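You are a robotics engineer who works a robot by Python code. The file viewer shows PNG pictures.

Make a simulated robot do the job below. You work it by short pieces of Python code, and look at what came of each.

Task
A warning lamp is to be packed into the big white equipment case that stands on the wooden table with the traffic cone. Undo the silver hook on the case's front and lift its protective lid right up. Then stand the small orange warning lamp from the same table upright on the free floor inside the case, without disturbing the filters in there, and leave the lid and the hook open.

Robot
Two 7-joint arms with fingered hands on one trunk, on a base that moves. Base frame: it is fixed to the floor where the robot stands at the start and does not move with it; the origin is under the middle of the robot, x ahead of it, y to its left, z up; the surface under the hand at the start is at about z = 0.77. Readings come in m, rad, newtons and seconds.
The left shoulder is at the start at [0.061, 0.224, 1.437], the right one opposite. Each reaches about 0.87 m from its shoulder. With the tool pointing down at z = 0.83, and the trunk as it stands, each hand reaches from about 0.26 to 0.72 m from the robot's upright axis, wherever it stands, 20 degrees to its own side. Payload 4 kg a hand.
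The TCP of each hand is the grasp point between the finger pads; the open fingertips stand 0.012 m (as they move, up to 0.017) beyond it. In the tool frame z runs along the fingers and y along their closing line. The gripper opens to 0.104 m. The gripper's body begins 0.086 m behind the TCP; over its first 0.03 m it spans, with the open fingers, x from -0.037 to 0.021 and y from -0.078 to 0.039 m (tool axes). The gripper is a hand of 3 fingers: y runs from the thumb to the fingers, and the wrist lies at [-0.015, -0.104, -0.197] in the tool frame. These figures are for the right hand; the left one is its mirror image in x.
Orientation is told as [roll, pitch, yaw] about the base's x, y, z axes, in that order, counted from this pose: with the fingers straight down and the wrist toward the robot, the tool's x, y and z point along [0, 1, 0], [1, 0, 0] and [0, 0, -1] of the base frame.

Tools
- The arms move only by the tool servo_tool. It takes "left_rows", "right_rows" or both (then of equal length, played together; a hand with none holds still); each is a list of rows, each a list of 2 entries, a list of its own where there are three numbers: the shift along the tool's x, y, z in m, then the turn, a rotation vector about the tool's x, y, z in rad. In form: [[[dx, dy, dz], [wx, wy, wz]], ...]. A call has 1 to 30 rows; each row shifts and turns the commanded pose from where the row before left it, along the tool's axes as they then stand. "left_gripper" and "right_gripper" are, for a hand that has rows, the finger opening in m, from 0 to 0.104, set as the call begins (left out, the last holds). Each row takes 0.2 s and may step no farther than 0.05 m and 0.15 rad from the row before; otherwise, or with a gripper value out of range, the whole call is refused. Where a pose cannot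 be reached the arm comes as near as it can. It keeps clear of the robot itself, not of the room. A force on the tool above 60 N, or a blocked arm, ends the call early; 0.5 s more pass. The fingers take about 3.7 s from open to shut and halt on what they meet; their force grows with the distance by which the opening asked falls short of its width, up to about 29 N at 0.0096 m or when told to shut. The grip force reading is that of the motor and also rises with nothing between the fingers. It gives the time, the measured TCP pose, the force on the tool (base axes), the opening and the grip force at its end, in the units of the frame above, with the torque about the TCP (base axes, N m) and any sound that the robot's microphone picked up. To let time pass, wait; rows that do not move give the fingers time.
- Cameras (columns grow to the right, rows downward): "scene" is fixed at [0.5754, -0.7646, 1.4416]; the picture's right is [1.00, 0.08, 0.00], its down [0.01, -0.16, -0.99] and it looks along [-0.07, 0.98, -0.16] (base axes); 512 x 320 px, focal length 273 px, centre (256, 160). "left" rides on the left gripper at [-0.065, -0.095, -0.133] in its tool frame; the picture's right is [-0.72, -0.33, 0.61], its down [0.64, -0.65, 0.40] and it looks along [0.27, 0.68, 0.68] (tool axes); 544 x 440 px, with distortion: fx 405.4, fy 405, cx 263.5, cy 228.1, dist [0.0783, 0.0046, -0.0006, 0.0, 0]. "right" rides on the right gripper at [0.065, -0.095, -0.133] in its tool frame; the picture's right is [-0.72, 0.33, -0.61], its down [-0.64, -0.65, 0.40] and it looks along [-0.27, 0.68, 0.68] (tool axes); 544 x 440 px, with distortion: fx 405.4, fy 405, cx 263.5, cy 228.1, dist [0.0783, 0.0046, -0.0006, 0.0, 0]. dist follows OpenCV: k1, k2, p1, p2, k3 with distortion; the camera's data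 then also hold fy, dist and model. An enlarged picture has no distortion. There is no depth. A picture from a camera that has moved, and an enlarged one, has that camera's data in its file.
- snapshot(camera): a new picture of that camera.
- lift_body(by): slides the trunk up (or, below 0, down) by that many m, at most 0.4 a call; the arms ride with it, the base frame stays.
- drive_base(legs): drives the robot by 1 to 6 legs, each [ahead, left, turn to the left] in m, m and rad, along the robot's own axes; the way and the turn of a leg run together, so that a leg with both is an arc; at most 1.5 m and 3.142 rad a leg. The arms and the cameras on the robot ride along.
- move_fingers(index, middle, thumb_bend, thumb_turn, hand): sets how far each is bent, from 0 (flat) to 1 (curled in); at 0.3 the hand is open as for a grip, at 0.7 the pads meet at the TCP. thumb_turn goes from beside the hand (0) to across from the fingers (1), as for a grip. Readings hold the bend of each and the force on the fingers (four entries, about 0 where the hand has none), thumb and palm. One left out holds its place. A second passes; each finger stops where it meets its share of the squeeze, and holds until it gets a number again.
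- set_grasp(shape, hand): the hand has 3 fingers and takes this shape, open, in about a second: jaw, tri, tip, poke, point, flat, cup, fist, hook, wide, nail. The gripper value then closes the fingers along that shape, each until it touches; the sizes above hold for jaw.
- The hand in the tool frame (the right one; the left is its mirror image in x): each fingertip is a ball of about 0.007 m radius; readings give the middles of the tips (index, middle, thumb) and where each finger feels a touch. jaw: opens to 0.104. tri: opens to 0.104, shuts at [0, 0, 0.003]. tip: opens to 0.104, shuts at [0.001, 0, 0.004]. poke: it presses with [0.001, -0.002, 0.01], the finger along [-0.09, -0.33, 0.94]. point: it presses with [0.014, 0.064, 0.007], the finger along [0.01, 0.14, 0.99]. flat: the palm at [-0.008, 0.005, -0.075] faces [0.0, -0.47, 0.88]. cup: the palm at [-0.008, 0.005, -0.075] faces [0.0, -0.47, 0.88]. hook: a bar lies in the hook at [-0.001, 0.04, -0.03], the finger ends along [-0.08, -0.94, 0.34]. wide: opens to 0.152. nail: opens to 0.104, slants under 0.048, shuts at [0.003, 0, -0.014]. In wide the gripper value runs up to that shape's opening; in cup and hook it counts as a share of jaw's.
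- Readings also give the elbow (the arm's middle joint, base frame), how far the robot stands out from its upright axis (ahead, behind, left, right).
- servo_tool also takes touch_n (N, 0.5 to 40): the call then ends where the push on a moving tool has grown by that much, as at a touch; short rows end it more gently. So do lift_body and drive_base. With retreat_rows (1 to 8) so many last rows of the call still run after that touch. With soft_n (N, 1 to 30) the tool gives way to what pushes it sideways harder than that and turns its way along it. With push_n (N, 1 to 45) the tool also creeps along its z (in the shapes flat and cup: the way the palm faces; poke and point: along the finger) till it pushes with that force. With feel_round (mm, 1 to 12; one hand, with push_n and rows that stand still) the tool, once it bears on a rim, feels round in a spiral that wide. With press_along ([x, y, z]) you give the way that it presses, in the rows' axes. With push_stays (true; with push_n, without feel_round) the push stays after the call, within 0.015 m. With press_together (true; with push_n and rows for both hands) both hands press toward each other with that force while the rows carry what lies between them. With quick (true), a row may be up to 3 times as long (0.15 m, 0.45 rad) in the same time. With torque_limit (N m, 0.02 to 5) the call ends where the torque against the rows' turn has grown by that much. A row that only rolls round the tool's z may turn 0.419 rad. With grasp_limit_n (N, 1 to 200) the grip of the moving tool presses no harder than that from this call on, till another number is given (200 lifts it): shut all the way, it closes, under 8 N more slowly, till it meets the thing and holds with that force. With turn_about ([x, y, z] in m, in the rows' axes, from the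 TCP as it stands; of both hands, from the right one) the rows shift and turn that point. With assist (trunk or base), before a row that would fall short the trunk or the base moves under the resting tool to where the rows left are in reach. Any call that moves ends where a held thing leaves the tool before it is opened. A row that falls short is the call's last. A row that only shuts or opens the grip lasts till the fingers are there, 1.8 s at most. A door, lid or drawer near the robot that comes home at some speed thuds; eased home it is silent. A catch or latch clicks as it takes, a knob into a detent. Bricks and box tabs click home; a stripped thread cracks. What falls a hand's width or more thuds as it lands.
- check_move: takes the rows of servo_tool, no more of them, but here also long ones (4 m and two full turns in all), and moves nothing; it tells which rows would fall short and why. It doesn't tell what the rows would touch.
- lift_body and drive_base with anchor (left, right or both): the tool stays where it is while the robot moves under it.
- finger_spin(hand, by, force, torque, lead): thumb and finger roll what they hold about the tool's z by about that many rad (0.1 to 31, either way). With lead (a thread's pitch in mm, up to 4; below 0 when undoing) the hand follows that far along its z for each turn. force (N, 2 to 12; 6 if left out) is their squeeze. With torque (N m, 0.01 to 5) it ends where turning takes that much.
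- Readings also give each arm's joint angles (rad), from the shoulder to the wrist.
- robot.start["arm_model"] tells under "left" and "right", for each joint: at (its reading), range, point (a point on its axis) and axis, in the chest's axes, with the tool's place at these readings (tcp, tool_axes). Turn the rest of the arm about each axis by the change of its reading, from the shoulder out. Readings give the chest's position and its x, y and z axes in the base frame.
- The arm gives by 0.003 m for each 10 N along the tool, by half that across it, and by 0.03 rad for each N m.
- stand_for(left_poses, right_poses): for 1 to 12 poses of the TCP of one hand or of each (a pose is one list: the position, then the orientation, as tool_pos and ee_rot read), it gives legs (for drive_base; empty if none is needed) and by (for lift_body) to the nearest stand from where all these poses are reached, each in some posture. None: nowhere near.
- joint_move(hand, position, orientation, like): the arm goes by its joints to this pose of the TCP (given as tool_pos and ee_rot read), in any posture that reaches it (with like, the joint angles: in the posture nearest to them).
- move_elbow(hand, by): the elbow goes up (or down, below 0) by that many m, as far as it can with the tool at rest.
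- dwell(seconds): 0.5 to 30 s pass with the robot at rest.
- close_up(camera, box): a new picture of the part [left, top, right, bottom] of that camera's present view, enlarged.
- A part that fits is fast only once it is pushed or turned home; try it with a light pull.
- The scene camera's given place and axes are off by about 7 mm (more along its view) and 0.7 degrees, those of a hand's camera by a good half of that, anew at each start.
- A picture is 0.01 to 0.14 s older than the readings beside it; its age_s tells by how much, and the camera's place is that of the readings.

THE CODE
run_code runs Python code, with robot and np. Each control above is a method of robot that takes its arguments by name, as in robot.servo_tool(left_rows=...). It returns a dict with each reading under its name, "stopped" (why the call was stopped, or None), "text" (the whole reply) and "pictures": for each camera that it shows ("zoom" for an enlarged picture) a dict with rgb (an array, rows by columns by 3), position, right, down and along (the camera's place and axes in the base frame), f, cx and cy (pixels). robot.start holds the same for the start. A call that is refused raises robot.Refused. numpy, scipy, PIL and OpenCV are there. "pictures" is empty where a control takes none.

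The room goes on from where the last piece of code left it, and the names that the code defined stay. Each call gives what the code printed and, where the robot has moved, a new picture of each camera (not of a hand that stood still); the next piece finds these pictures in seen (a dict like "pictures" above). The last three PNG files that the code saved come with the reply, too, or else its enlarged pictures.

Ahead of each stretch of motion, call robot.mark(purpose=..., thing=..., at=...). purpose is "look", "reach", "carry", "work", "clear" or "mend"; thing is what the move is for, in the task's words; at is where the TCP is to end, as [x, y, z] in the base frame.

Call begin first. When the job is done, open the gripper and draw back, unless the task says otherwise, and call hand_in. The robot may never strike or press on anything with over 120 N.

Request:
begin()

```text
The code runs in /workdir/runs/start0.
time_s: 0.0
left_tool_pos: [0.3642, 0.4587, 1.5771]
left_ee_rot: [-0.002, -0.001, 0.0]
left_contact_force: [-0.6, 0.3, 0.7]
left_ft_torque: [-0.01, -0.02, -0.03]
left_opening: 0.1036
left_grasp_force: 0.1
left_shape: jaw
left_bend: [0.3, 0.3, 0.3, 0.97]
left_finger forces: [0.0, 0.0, 0.0, 0.0, 0.0, 0.1]
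left_fingertips: [[-0.0063, 0.0592, 0.0028], [0.0105, 0.0582, 0.0042], [0.0, -0.0591, 0.0021]]
left_joint angles: [-0.452, 1.766, 1.381, 1.724, 1.808, -1.813, 0.295]
left_elbow: [0.0647, 0.5332, 1.5271]
right_tool_pos: [0.5618, 0.0154, 1.6451]
right_ee_rot: [-0.001, 0.001, -0.002]
right_contact_force: [0.4, -0.1, -0.9]
right_ft_torque: [0.05, -0.01, -0.01]
right_opening: 0.1037
right_grasp_force: 0.1
right_shape: jaw
right_bend: [0.3, 0.3, 0.3, 0.97]
right_finger forces: [0.0, 0.0, 0.0, 0.0, 0.1, 0.0]
right_fingertips: [[0.0063, 0.0583, 0.0034], [-0.0113, 0.0592, 0.0041], [0.0002, -0.0589, 0.002]]
right_joint angles: [2.321, 0.714, -1.389, 1.164, -1.412, 1.63, -2.175]
right_elbow: [0.3038, -0.2493, 1.7017]
trunk travel left (down, up): [-0.85, 0.09]
robot x, y, heading: [0.0022, -0.0019, 0.0]
stands out: [0.638, 0.335, 0.602, 0.315]
chest position: [0.0021, 0.0031, 1.4347]
chest axes: [[1.0, 0.0, -0.0019], [0.0, 1.0, -0.002], [0.0019, 0.002, 1.0]]
at 0 s; pictures: scene, right, left
```

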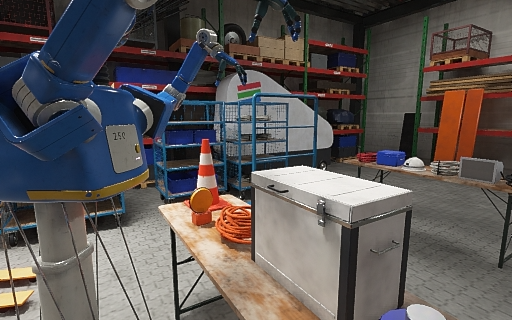

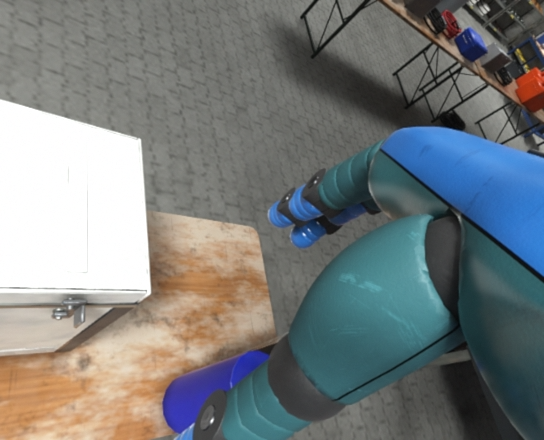

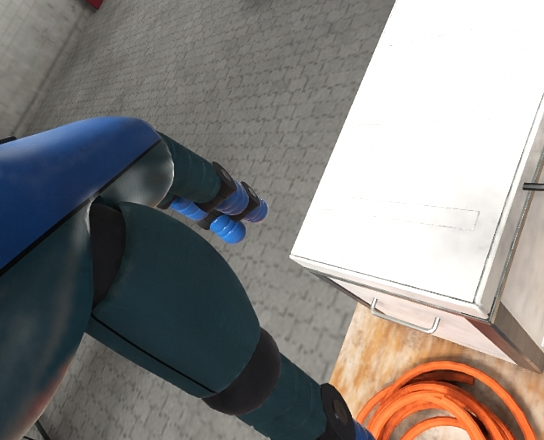

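```python
from PIL import Image
import cv2
for k,v in robot.start['pictures'].items():
    print(k,{a:(b if a!='rgb' else b.shape) for a,b in v.items()})
print(robot.start['arm_model'])
def save(p,name,scale=1):
    im=Image.fromarray(p['rgb'].astype(np.uint8))
    if scale!=1: im=im.resize((int(im.width*scale),int(im.height*scale)),Image.LANCZOS)
    im.save(name)
r=robot.close_up(camera='scene',box=[230,150,430,320]); z1=r['pictures']['zoom']; print({a:(b if a!='rgb' else b.shape) for a,b in z1.items()})
r=robot.close_up(camera='scene',box=[295,185,355,235]); z2=r['pictures']['zoom']
r=robot.close_up(camera='right',box=[20,270,130,360]); z3=r['pictures']['zoom']
```

```text
scene {'position': array([ 0.5754, -0.7646,  1.4416]), 'right': array([0.9972, 0.0753, 0.    ]), 'down': array([ 0.0123, -0.1625, -0.9866]), 'along': array([-0.0743,  0.9838, -0.163 ]), 'f': 273.2, 'cx': 256.0, 'cy': 160.0, 'age_s': 0.077, 'rgb': (320, 512, 3)}
right {'position': array([0.4692, 0.0798, 1.7791]), 'right': array([ 0.3266, -0.7196,  0.6128]), 'down': array([-0.6529, -0.6406, -0.4041]), 'along': array([ 0.6834, -0.2681, -0.679 ]), 'f': 405.4, 'cx': 263.5, 'cy': 228.1, 'fy': 405.0, 'dist': array([ 0.0783,  0.0046, -0.0006,  0.    ,  0.    ]), 'model': 'radial', 'age_s': 0.017, 'rgb': (440, 544, 3)}
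left {'position': array([0.2706, 0.3942, 1.7087]), 'right': array([-0.3269, -0.7195, -0.6128]), 'down': array([-0.6527,  0.6408, -0.4042]), 'along': array([ 0.6835,  0.2678, -0.6791]), 'f': 405.4, 'cx': 263.5, 'cy': 228.1, 'fy': 405.0, 'dist': array([ 0.0783,  0.0046, -0.0006,  0.    ,  0.    ]), 'model': 'radial', 'age_s': 0.037, 'rgb': (440, 544, 3)}
{'left': {'at': [-0.45221, 1.76575, 1.38125, 1.72386, 1.80868, -1.8134, 0.29583], 'range': [[-1.15192, 2.96706], [-0.40143, 2.56563], [-2.56563, 2.56563], [0.03491, 2.51327], [-2.86234, 2.86234], [-2.00713, 2.00713], [-3.00197, 3.00197]], 'point': [[0.0673, 0.1522, 0.0013], [0.0583, 0.2216, 0.0034], [0.0538, 0.3154, 0.0231], [0.0613, 0.5302, 0.093], [0.1236, 0.5293, 0.1796], [0.253, 0.4671, 0.3431], [0.2863, 0.4672, 0.2992]], 'axis': [[0.0006, -0.9548, -0.2974], [0.9002, 0.13, -0.4156], [0.0462, -0.9775, -0.2057], [0.8025, 0.1589, -0.575], [-0.5949, 0.286, -0.7512], [-0.2329, -0.9558, -0.1794], [-0.6039, -0.0025, 0.7971]], 'slides': [False, False, False, False, False, False, False], 'tcp': [0.358, 0.4526, 0.1461], 'tool_axes': [[0.0005, 1.0, 0.0036], [1.0, -0.0005, 0.0026], [0.0026, 0.0036, -1.0]]}, 'right': {'at': [2.32164, 0.71401, -1.38928, 1.16448, -1.41284, 1.63066, -2.17485], 'range': [[-1.15192, 2.96706], [-0.40143, 2.56563], [-2.56563, 2.56563], [0.03491, 2.51327], [-2.86234, 2.86234], [-2.00713, 2.00713], [-3.00197, 3.00197]], 'point': [[0.0673, -0.1578, 0.0007], [0.0824, -0.2176, 0.0338], [0.1465, -0.2369, 0.1026], [0.3011, -0.2526, 0.2667], [0.3602, -0.1858, 0.3253], [0.4508, -0.0074, 0.4109], [0.484, -0.0073, 0.3671]], 'axis': [[-0.0006, -0.9559, 0.2936], [0.6835, -0.2147, -0.6976], [0.668, -0.2011, 0.7164], [-0.7254, 0.0386, 0.6872], [0.4164, 0.8197, 0.3934], [-0.6554, 0.5705, -0.495], [0.6041, 0.0026, -0.7969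]], 'slides': [False, False, False, False, False, False, False], 'tcp': [0.5558, 0.0083, 0.214], 'tool_axes': [[0.0009, 1.0, 0.0039], [1.0, -0.0009, 0.0029], [0.0029, 0.0039, -1.0]]}}
{'position': array([ 0.5754, -0.7646,  1.4416]), 'right': array([0.9972, 0.0753, 0.    ]), 'down': array([ 0.0123, -0.1625, -0.9866]), 'along': array([-0.0743,  0.9838, -0.163 ]), 'f': 514.2, 'cx': 116.7, 'cy': 18.8, 'age_s': 0.077, 'rgb': (320, 512, 3)}
at 0 s; pictures: 002_zoom.png, 003_zoom.png, 004_zoom.png
```

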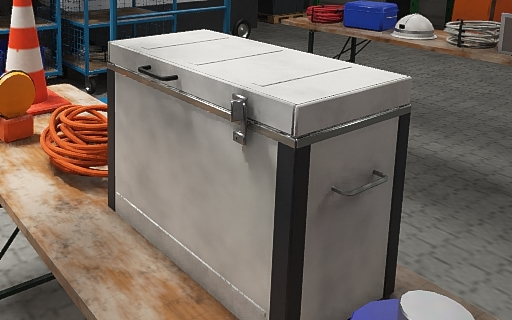

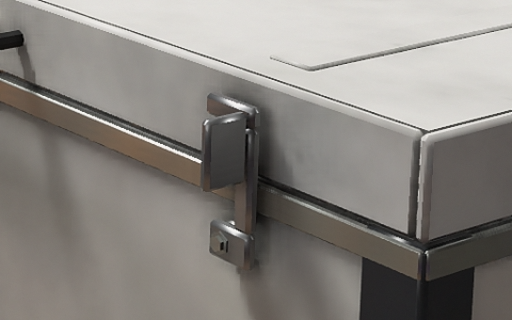

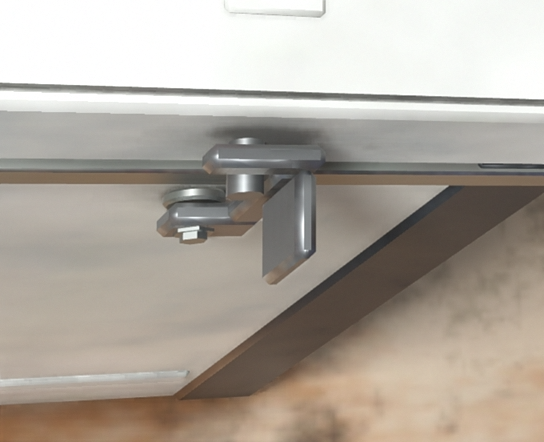

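```python
P0=robot.start['pictures']
def cu(cam,box,name=None,scale=2):
    r=robot.close_up(camera=cam,box=box); z=r['pictures']['zoom']
    if name: save(z,name,scale)
    return z
za=cu('scene',[305,195,337,228],'a.png')
zb=cu('right',[45,290,100,335],'b.png')
zc=cu('scene',[175,170,255,240],'c.png')
for z in (za,zb,zc): print({a:(b if a!='rgb' else b.shape) for a,b in z.items()})
```

```text
{'position': array([ 0.5754, -0.7646,  1.4416]), 'right': array([0.9972, 0.0753, 0.    ]), 'down': array([ 0.0123, -0.1625, -0.9866]), 'along': array([-0.0743,  0.9838, -0.163 ]), 'f': 2648.8, 'cx': -374.3, 'cy': -339.4, 'age_s': 0.077, 'rgb': (320, 512, 3)}
{'position': array([0.4692, 0.0798, 1.7791]), 'right': array([ 0.3266, -0.7196,  0.6128]), 'down': array([-0.6529, -0.6406, -0.4041]), 'along': array([ 0.6834, -0.2681, -0.679 ]), 'f': 4015.4, 'cx': 2124.9, 'cy': -600.4, 'age_s': 0.017, 'rgb': (442, 544, 3)}
{'position': array([ 0.5754, -0.7646,  1.4416]), 'right': array([0.9972, 0.0753, 0.    ]), 'down': array([ 0.0123, -0.1625, -0.9866]), 'along': array([-0.0743,  0.9838, -0.163 ]), 'f': 1248.7, 'cx': 443.4, 'cy': -45.7, 'age_s': 0.077, 'rgb': (320, 512, 3)}
at 0 s; pictures: a.png, b.png, c.png
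```

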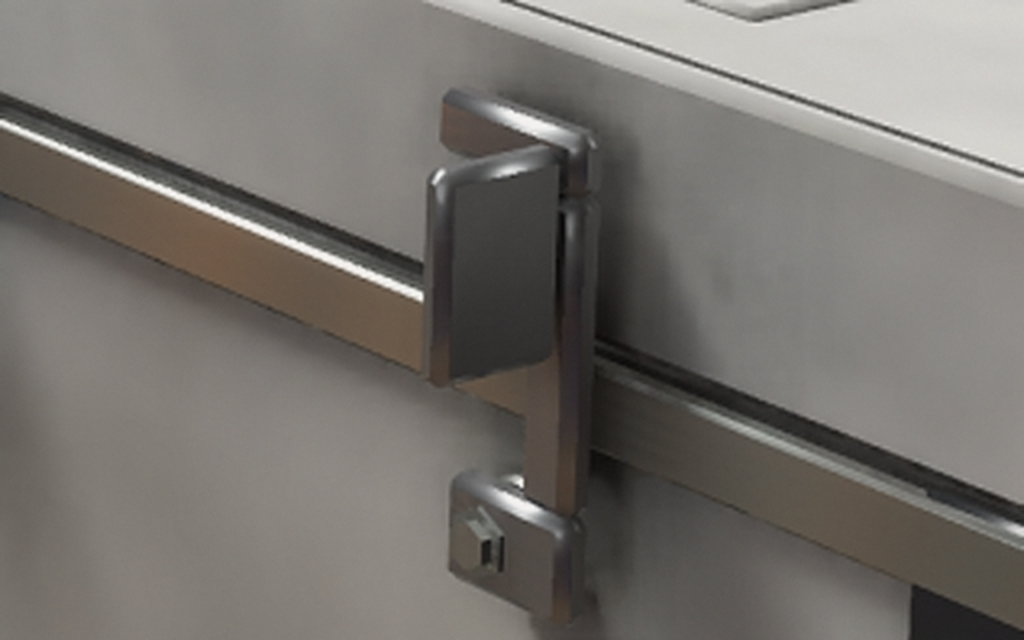

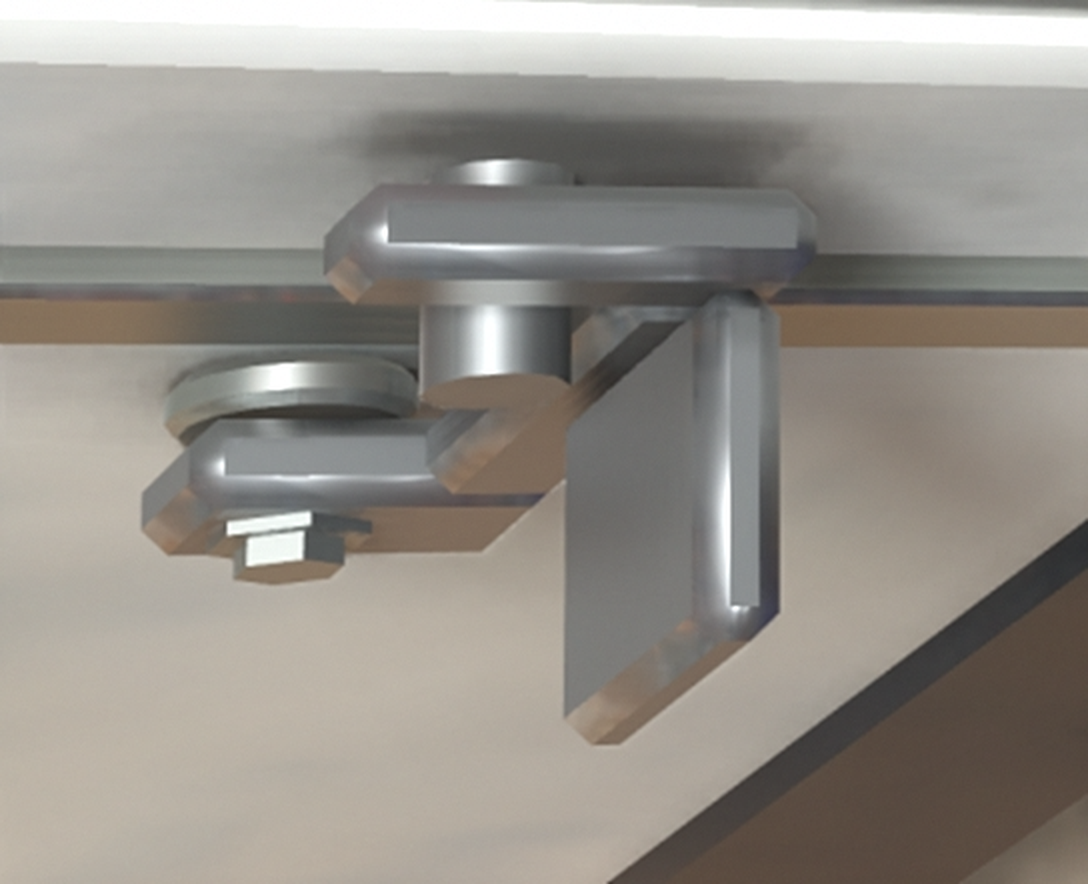

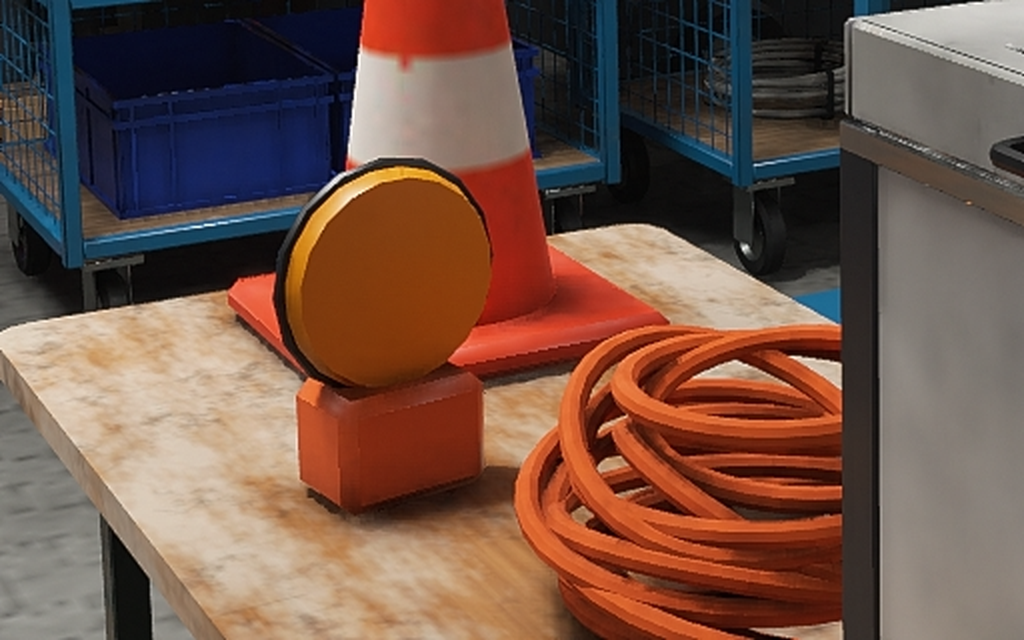

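```python
def ray(p,u,v):
    if 'dist' in p and p.get('dist') is not None:
        K=np.array([[p['f'],0,p['cx']],[0,p.get('fy',p['f']),p['cy']],[0,0,1]])
        x,y=cv2.undistortPoints(np.array([[[u,v]]],float),K,np.array(p['dist'],float))[0,0]
    else:
        x=(u-p['cx'])/p['f']; y=(v-p['cy'])/p.get('fy',p['f'])
    d=np.array(p['along'])+x*np.array(p['right'])+y*np.array(p['down'])
    return np.array(p['position'],float), d/np.linalg.norm(d)
def proj(p,X):
    d=np.array(X,float)-p['position']
    z=d@p['along']; x=d@p['right']/z; y=d@p['down']/z
    if 'dist' in p and p.get('dist') is not None:
        k1,k2,p1,p2,k3=p['dist']; r2=x*x+y*y; s=1+k1*r2+k2*r2*r2+k3*r2**3
        x,y=x*s+2*p1*x*y+p2*(r2+2*x*x), y*s+p1*(r2+2*y*y)+2*p2*x*y
    return np.array([p['cx']+p['f']*x, p['cy']+p.get('fy',p['f'])*y])
def tri(*rays):
    A=np.zeros((3,3)); b=np.zeros(3)
    for o,d in rays:
        M=np.eye(3)-np.outer(d,d); A+=M; b+=M@o
    X=np.linalg.solve(A,b)
    return X,[round(float(np.linalg.norm(np.cross(X-o,d))),4) for o,d in rays]
def onz(r,z):
    o,d=r; return o+d*(z-o[2])/d[2]
def onplane(r,p0,n):
    o,d=r; return o+d*((np.array(p0)-o)@n)/(d@n)
np.set_printoptions(precision=4,suppress=True)
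zd=cu('scene',[243,158,327,210],'a.png')
ze=cu('left',[424,160,544,340],'b.png')
zf=cu('right',[0,230,180,375],'c.png')
print('bolt',tri(ray(za,470/2,548/2),ray(zb,288/2,572/2)))
print('tab top outer',tri(ray(za,438/2,175/2),ray(zb,738/2,620/2)))
print('tab bot outer',tri(ray(za,435/2,383/2),ray(zb,592/2,735/2)))
```

```text
bolt (array([0.7067, 0.0458, 1.1118]), [0.0017, 0.0017])
tab top outer (array([0.6964, 0.0229, 1.181 ]), [0.0011, 0.0011])
tab bot outer (array([0.6967, 0.023 , 1.1476]), [0.0016, 0.0016])
at 0 s; pictures: a.png, b.png, c.png
```

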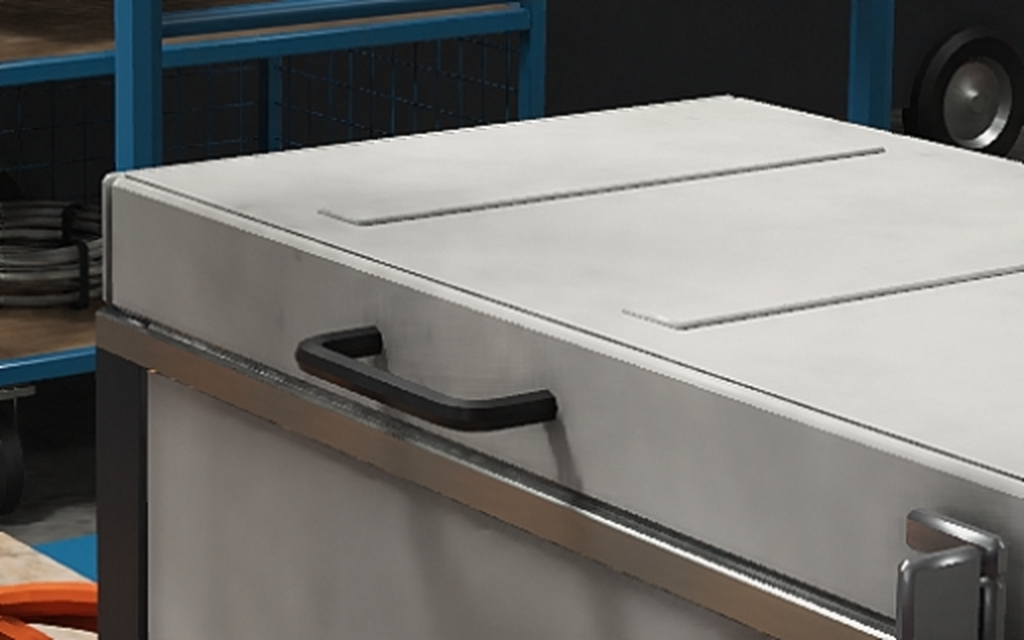

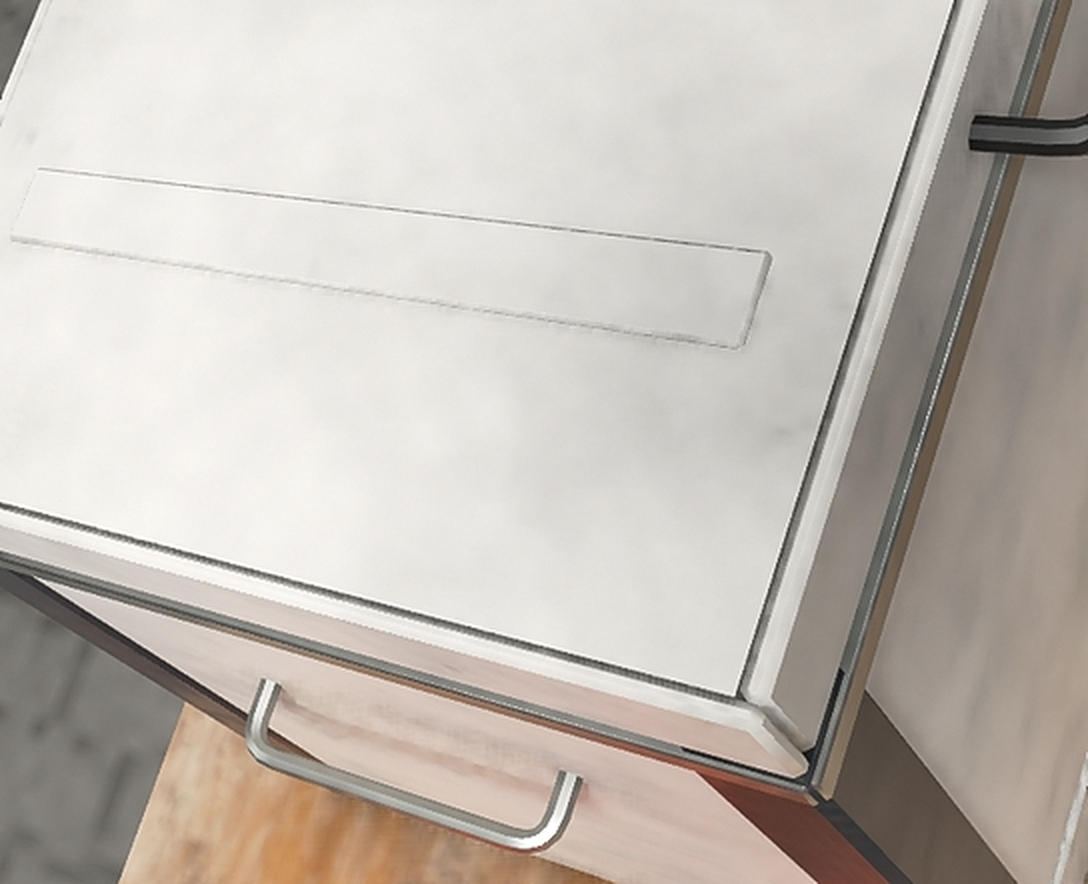

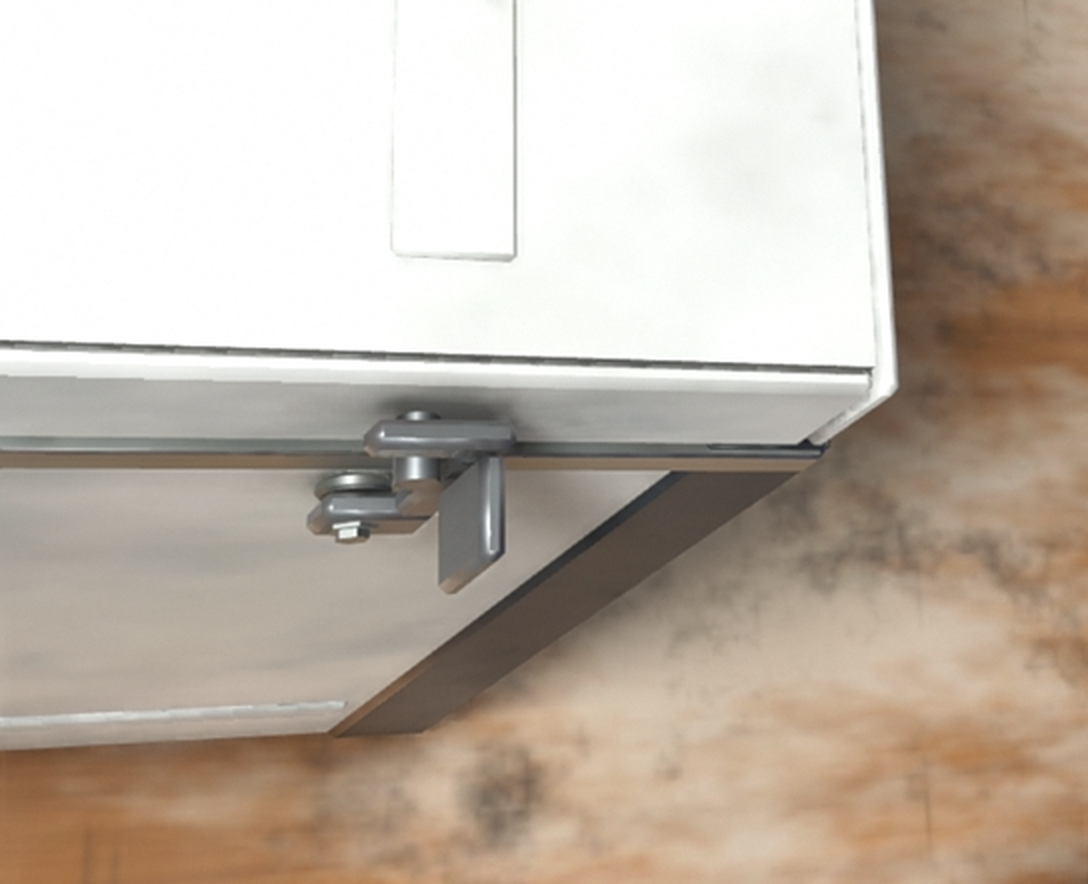

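```python
S,L,R=P0['scene'],P0['left'],P0['right']
FL=tri(ray(zd,122/2,176/2),ray(ze,742/2,697/2)); print('FL inner top',FL)
FR=tri(ray(z2,422,131),ray(zf,872/2,372/2)); print('FR inner top',FR)
BL=tri(ray(zd,730/2,96/2),ray(L,291,257)); print('BL',BL)
BR=tri(ray(z1,411,77),ray(R,141,138)); print('BR',BR)
HL=tri(ray(zd,378/2,340/2),ray(ze,972/2,133/2)); print('handle left foot',HL)
print('rib',tri(ray(zd,360/2,223/2),ray(ze,770/2,253/2)),tri(ray(zd,884/2,150/2),ray(ze,40/2,169/2)))
print('rimFL',tri(ray(zd,98/2,312/2),ray(ze,815/2,790/2)))
print('rimFR',tri(ray(z2,425,252),ray(zf,825/2,453/2)))
u=FR[0]-FL[0]; print(u,np.linalg.norm(u),np.degrees(np.arctan2(u[1],u[0])))
for a,b in ((BL,FL),(BR,FR)):
    v=a[0]-b[0]; print(v,np.linalg.norm(v),np.degrees(np.arctan2(v[1],v[0])))
# table
print('case foot FR',onz(ray(zf,420/2,732/2),0.77),'FL',onz(ray(z1,109,207),0.77))
for nm,uv in dict(lb_front=(345,515),lb_left=(303,492),lb_right=(484,478),tabcorner=(0,335),tabfar=(650,222),cone1=(229,300),cone2=(670,330)).items():
    print(nm,onz(ray(zc,uv[0]/2,uv[1]/2),0.77))
print('table edge',onz(ray(S,243,318),0.77),onz(ray(S,160,208),0.77))
print('table r',onz(ray(R,255,228),0.77),onz(ray(R,277,340),0.77),onz(ray(R,150,211),0.77))
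```

```text
FL inner top (array([0.4699, 0.4035, 1.1921]), [0.0044, 0.0044])
FR inner top (array([ 0.7821, -0.0231,  1.1946]), [0.0003, 0.0003])
BL (array([0.7027, 0.5788, 1.1902]), [0.0053, 0.0053])
BR (array([1.024 , 0.1463, 1.1927]), [0.0013, 0.0013])
handle left foot (array([0.5639, 0.2656, 1.1691]), [0.0041, 0.0041])
rib (array([0.5575, 0.3246, 1.1939]), [0.0037, 0.0037]) (array([0.7501, 0.4642, 1.1929]), [0.0035, 0.0035])
rimFL (array([0.4603, 0.406 , 1.1409]), [0.005, 0.005])
rimFR (array([ 0.7827, -0.0341,  1.1439]), [0.001, 0.001])
[ 0.3122 -0.4266  0.0026] 0.5286601369050626 -53.80831681151777
[ 0.2328  0.1752 -0.0018] 0.2913700774099321 36.96898884795561
[ 0.2419  0.1694 -0.0019] 0.29533142410855096 34.99976904957697
case foot FR [ 0.7824 -0.0349  0.77  ] FL [0.4668 0.4184 0.77  ]
lb_front [0.0955 0.7836 0.77  ]
lb_left [0.0556 0.8198 0.77  ]
lb_right [0.1732 0.8534 0.77  ]
tabcorner [-0.2884  1.1184  0.77  ]
tabfar [0.1836 1.4746 0.77  ]
cone1 [-0.133   1.2198  0.77  ]
cone2 [0.2517 1.1716 0.77  ]
table edge [0.4704 0.0468 0.77  ] [-0.2683  1.09    0.77  ]
table r [ 1.4564 -0.2891  0.77  ] [ 1.1441 -0.5337  0.77  ] [1.2205 0.0301 0.77  ]
at 0 s; pictures: none, as the robot has not moved
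```

```python
zg=cu('scene',[0,160,256,320],'a.png')
zh=cu('scene',[130,0,330,125],'b.png')
save(R,'c.png',2)
```

```text
at 0 s; pictures: a.png, b.png, c.png
```

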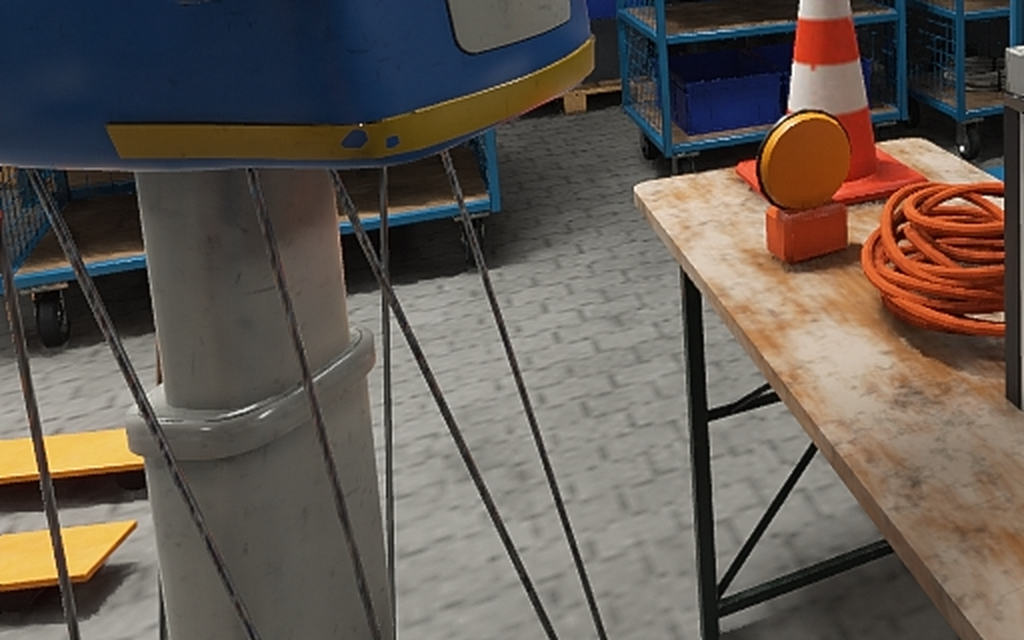

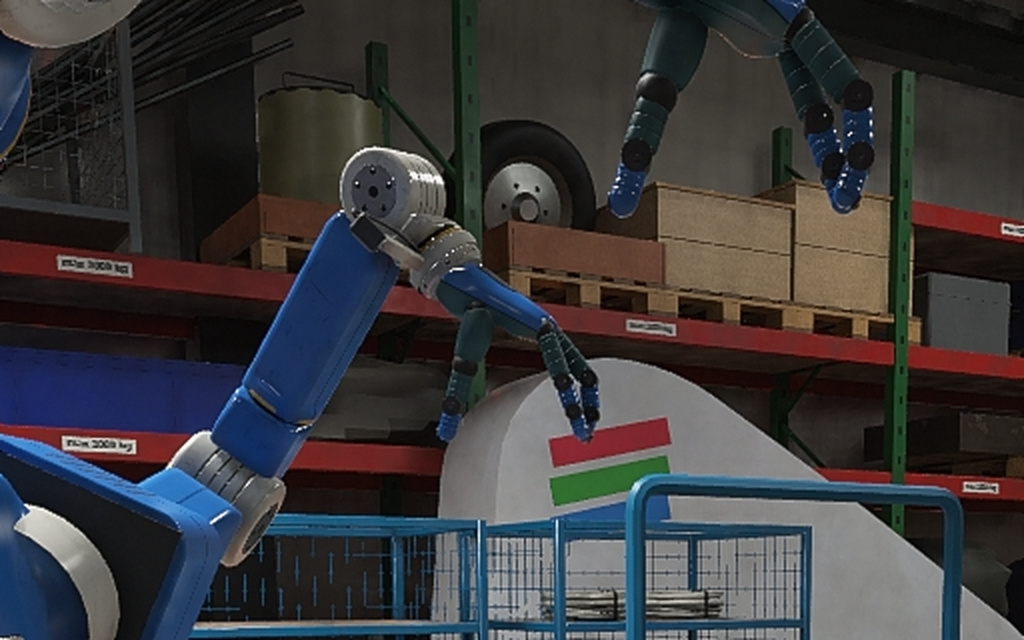

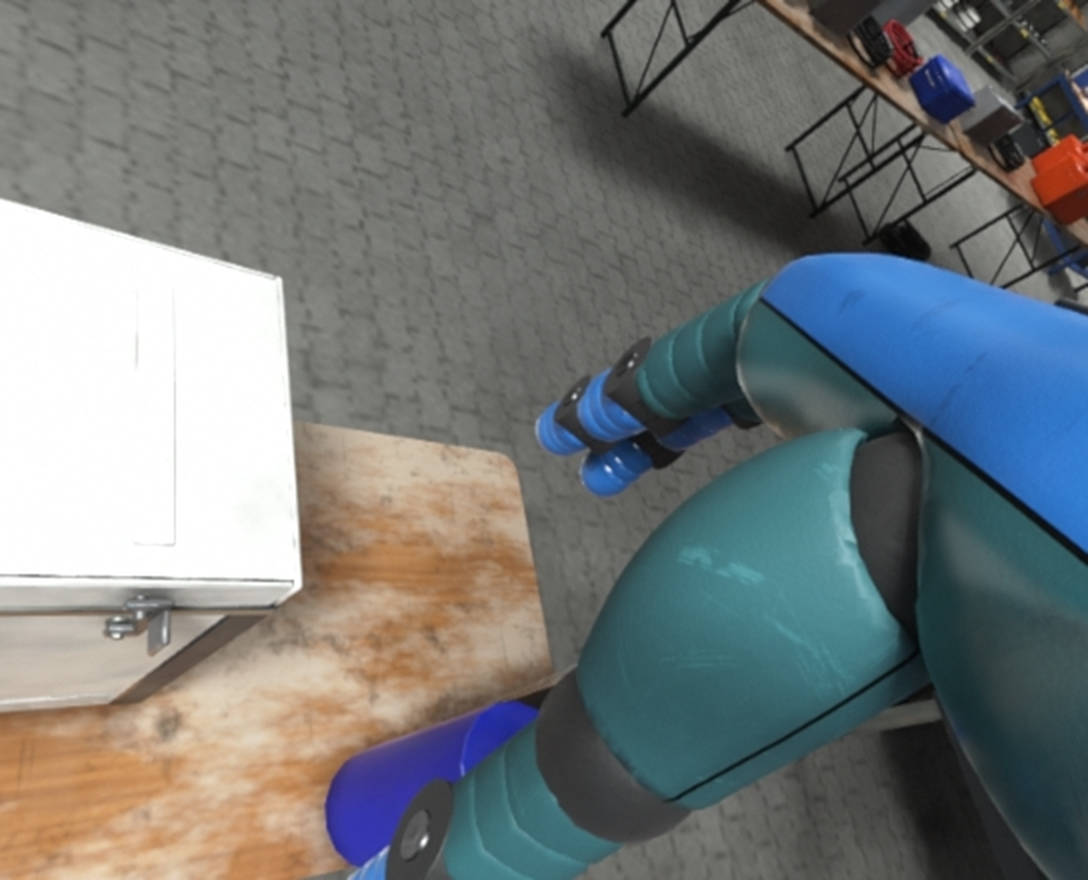

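```python
from scipy.spatial.transform import Rotation as Rot
from scipy.optimize import least_squares
yawC=np.radians(36.0)
N=np.array([np.cos(yawC),np.sin(yawC),0]); U=np.array([np.sin(yawC),-np.cos(yawC),0]); Z=np.array([0,0,1.])
def toC(X): X=np.array(X); return np.array([X@N,X@U,X[2]])
def frC(n,u,z): return n*N+u*U+z*Z
for nm,X in dict(FL=FL,FR=FR,BL=BL,BR=BR,HL=HL).items(): print(nm,toC(X[0]))
for nm,uv in dict(lfoot=(378,340),rfoot=(553,405),lcorner=(303,355),rcorner=(470,417)).items():
    print(nm,toC(onz(ray(zd,uv[0]/2,uv[1]/2),1.169)),toC(onplane(ray(zd,uv[0]/2,uv[1]/2),frC(0.614,0,0),N)))
zi=cu('scene',[385,180,425,215],'a.png')
zj=cu('scene',[365,280,465,320],'b.png')
print('blue top',[toC(onz(ray(S,425,313),z)) for z in (0.95,1.0,1.05,1.1)])
print('blue foot',toC(onz(ray(R,190,410),0.77)))
AM=robot.start['arm_model']
def fk(side,q,allp=False):
    m=AM[side]; T=np.eye(4); pts=[]; axs=[]
    for i in range(7):
        a=np.array(m['axis'][i]); a=a/np.linalg.norm(a); p=np.array(m['point'][i])
        pts.append(T[:3,:3]@p+T[:3,3]); axs.append(T[:3,:3]@a)
        Rr=Rot.from_rotvec(a*(q[i]-m['at'][i])).as_matrix(); Ti=np.eye(4); Ti[:3,:3]=Rr; Ti[:3,3]=p-Rr@p
        T=T@Ti
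    P=T[:3,:3]@np.array(m['tcp'])+T[:3,3]; Rm=T[:3,:3]@np.array(m['tool_axes']).T
    return (P,Rm,np.array(pts),np.array(axs)) if allp else (P,Rm)
for s in ('left','right'):
    P,Rm,pts,axs=fk(s,np.zeros(7),True); print(s,P,Rm,pts,axs,sep='\n')
print([k for k in robot.start.keys()])
```

```text
FL [ 0.6174 -0.0502  1.1921]
FR [0.6191 0.4784 1.1946]
BL [ 0.9087 -0.0552  1.1902]
BR [0.9144 0.4836 1.1927]
HL [0.6123 0.1166 1.1691]
lfoot [0.62   0.1122 1.169 ] [0.614  0.1206 1.1717]
rfoot [0.6203 0.2015 1.169 ] [0.614  0.2094 1.1719]
lcorner [0.5891 0.1149 1.169 ] [0.614  0.0784 1.1572]
rcorner [0.5916 0.1988 1.169 ] [0.614  0.1692 1.1584]
blue top [array([0.7008, 0.6565, 0.95  ]), array([0.6312, 0.6871, 1.    ]), array([0.5616, 0.7176, 1.05  ]), array([0.4919, 0.7482, 1.1   ])]
blue foot [0.4516 0.775  0.77  ]
left
[ 0.0337  0.2088 -0.859 ]
[[-0.0001  0.7997 -0.6004]
 [ 1.      0.0014  0.0016]
 [ 0.0022 -0.6003 -0.7997]]
[[ 0.0673  0.1522  0.0013]
 [ 0.0673  0.2222  0.0015]
 [ 0.0675  0.2223 -0.0945]
 [ 0.0979  0.2228 -0.3185]
 [ 0.0681  0.223  -0.4209]
 [ 0.0685  0.2235 -0.6385]
 [ 0.0687  0.2235 -0.6936]]
[[ 0.0006 -0.9548 -0.2974]
 [ 1.      0.0001  0.0018]
 [-0.0018 -0.0021  1.    ]
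 [ 0.0001 -1.     -0.002 ]
 [-0.0018 -0.002   1.    ]
 [ 0.0001 -1.     -0.002 ]
 [-0.0018 -0.0021  1.    ]]
right
[ 0.0336 -0.2109 -0.8599]
[[ 0.0001  0.7998 -0.6003]
 [ 1.      0.0012  0.0017]
 [ 0.0021 -0.6003 -0.7998]]
[[ 0.0673 -0.1578  0.0007]
 [ 0.0672 -0.2278  0.0006]
 [ 0.0674 -0.2276 -0.0954]
 [ 0.0978 -0.2272 -0.3194]
 [ 0.068  -0.2269 -0.4218]
 [ 0.0685 -0.2265 -0.6395]
 [ 0.0686 -0.2263 -0.6944]]
[[-0.0006 -0.9559  0.2936]
 [-1.      0.0001 -0.0018]
 [ 0.0018  0.0021 -1.    ]
 [-0.0001 -1.     -0.0021]
 [ 0.0019  0.0021 -1.    ]
 [-0.0001 -1.     -0.0021]
 [ 0.0019  0.0021 -1.    ]]
['stopped', 'text', 'time_s', 'left_tool_pos', 'left_ee_rot', 'left_contact_force', 'left_ft_torque', 'left_opening', 'left_grasp_force', 'left_shape', 'left_bend', 'left_finger forces', 'left_fingertips', 'left_joint angles', 'left_elbow', 'right_tool_pos', 'right_ee_rot', 'right_contact_force', 'right_ft_torque', 'right_opening', 'right_grasp_force', 'right_shape', 'right_bend', 'right_finger forces', 'right_fingertips', 'right_joint angles', 'right_elbow', 'trunk travel left (down, up)', 'robot x, y, heading', 'stands out', 'chest position', 'chest axes', 'pictures', 'arm_model']
at 0 s; pictures: a.png, b.png
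```

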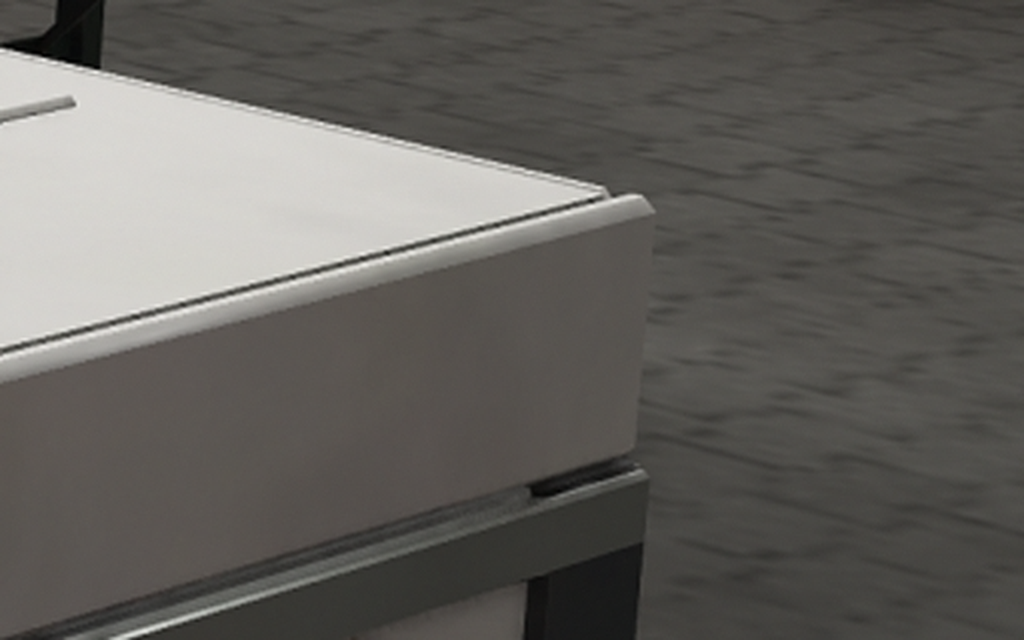

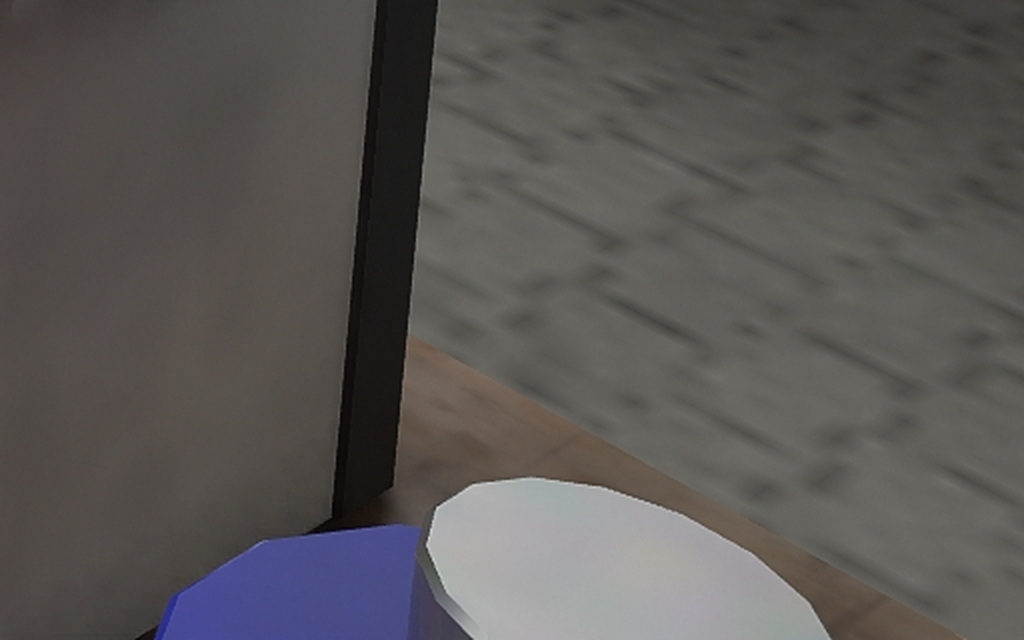

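```python
R0=np.array([[0,1,0],[1,0,0],[0,0,-1.]]).T
state=dict(robot.start)
def pose(side,st=None):
    st=st or state
    return np.array(st[side+'_tool_pos'],float), Rot.from_euler('xyz',st[side+'_ee_rot']).as_matrix()@R0
def rpy(Rm): return Rot.from_matrix(Rm@R0.T).as_euler('xyz')
def mkR(z,y):
    z=np.array(z,float); z/=np.linalg.norm(z); y=np.array(y,float); y-=z*(y@z); y/=np.linalg.norm(y)
    return np.column_stack([np.cross(y,z),y,z])
def rv(ax,deg): return Rot.from_rotvec(np.array(ax,float)*np.radians(deg)).as_matrix()
def to_rows(p0,poses):
    rows=[]; P,Rm=p0
    for Q,Rq in poses:
        rows.append([[float(a) for a in Rm.T@(Q-P)],[float(a) for a in Rot.from_matrix(Rm.T@Rq).as_rotvec()]]); P,Rm=Q,Rq
    return rows
def moved(p,base,dz=0):
    # pose p after the base has gone from its present place to base=(x,y,heading)
    x,y,h=state['robot x, y, heading']; Rr=rv(Z,np.degrees(base[2]-h))
    return Rr@(p[0]-[x,y,0])+[base[0],base[1],dz], Rr@p[1]
HINGE=frC(0.915,0.16,1.146); BAR=frC(0.586,0.16,1.169)
def lidR(phi): 
    p=np.radians(phi); return mkR(N*np.cos(p)-Z*np.sin(p), N*np.sin(p)+Z*np.cos(p))
def bar_at(th): return HINGE+rv(-U,th)@(BAR-HINGE)
print(toC(bar_at(90)))
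PIV=frC(0.60,0.378,1.112); TAB=frC(0.582,0.391,1.164); Rh=mkR(N,U)
def hook_at(a): 
    Rr=rv(N,a); return PIV+Rr@(TAB-PIV), Rr@Rh
print(toC(hook_at(90)[0]))
for (bn,bu,h) in [(0.04,0.2,0),(0.08,0.25,0),(0.06,0.2,0.0)]:
    b=frC(bn,bu,0); base=(b[0],b[1],h)
    ps=[(BAR-0.06*lidR(20)[:,2],lidR(20))]+[(bar_at(t),lidR(20+t*0.25)) for t in range(0,121,10)]
    r=robot.check_move(left_rows=to_rows(moved(pose('left'),base),ps)); print(bn,bu,h,'L',r['text'])
    ps=[(TAB-0.06*N,Rh)]+[hook_at(a) for a in range(0,121,15)]
    r=robot.check_move(right_rows=to_rows(moved(pose('right'),base),ps)); print('R',r['text'])
print(r.keys())
```

```text
[0.938 0.16  1.475]
[0.582 0.43  1.099]
0.04 0.2 0 L left hand would fall short: row 1, 2, 3, 4, 5, 6, 7, 8, 13, 14 (row 1: joint 4 at its end (1 is at the shoulder); short by 0.275 m and 0.908 rad; no clear posture reaches the last pose from here; it does with the base 0.1 m ahead and 0.0 to the left; with assist the robot looks for a place from which the rows are in reach)
left fingertips at the last pose, as now bent (base frame): [[0.875, 0.674, 1.455], [0.866, 0.689, 1.455], [0.798, 0.626, 1.381]]
R right hand would fall short: row 8, 9, 10 (row 8: joint 5 at its end (1 is at the shoulder); short by 0.012 m and 0.244 rad; another posture of the arm reaches the last pose; with assist the robot looks for a place from which the rows are in reach)
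right fingertips at the last pose, as now bent (base frame): [[0.555, 0.161, 1.024], [0.547, 0.174, 1.031], [0.586, 0.118, 1.128]]
0.08 0.25 0 L left hand would fall short: row 1, 2, 3, 4, 5, 6, 7, 8, 14 (row 1: joint 4 at its end (1 is at the shoulder); short by 0.277 m and 0.925 rad; another posture of the arm reaches the last pose; with assist the robot looks for a place from which the rows are in reach)
left fingertips at the last pose, as now bent (base frame): [[0.813, 0.691, 1.455], [0.804, 0.706, 1.455], [0.736, 0.643, 1.381]]
R right hand would fall short: row 1, 2, 8, 9, 10 (row 1: the arm would meet the robot's body; short by 0.047 m and 0.157 rad; another posture of the arm reaches the last pose; with assist the robot looks for a place from which the rows are in reach)
right fingertips at the last pose, as now bent (base frame): [[0.494, 0.178, 1.024], [0.486, 0.191, 1.031], [0.524, 0.134, 1.128]]
0.06 0.2 0.0 L left hand would fall short: row 1, 2, 3, 4, 5, 6, 7, 8, 13, 14 (row 1: joint 4 at its end (1 is at the shoulder); short by 0.281 m and 0.925 rad; another posture of the arm reaches the last pose; with assist the robot looks for a place from which the rows are in reach)
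left fingertips at the last pose, as now bent (base frame): [[0.859, 0.662, 1.455], [0.85, 0.677, 1.455], [0.782, 0.614, 1.381]]
R right hand would fall short: row 8, 9, 10 (row 8: the arm would meet the robot's body; short by 0.013 m and 0.262 rad; another posture of the arm reaches the last pose; with assist the robot looks for a place from which the rows are in reach)
right fingertips at the last pose, as now bent (base frame): [[0.539, 0.15, 1.024], [0.531, 0.162, 1.031], [0.57, 0.106, 1.128]]
dict_keys(['stopped', 'text', 'right hand would fall short', 'right fingertips at the last pose, as now bent (base frame)', 'pictures'])
at 0 s; pictures: scene
```

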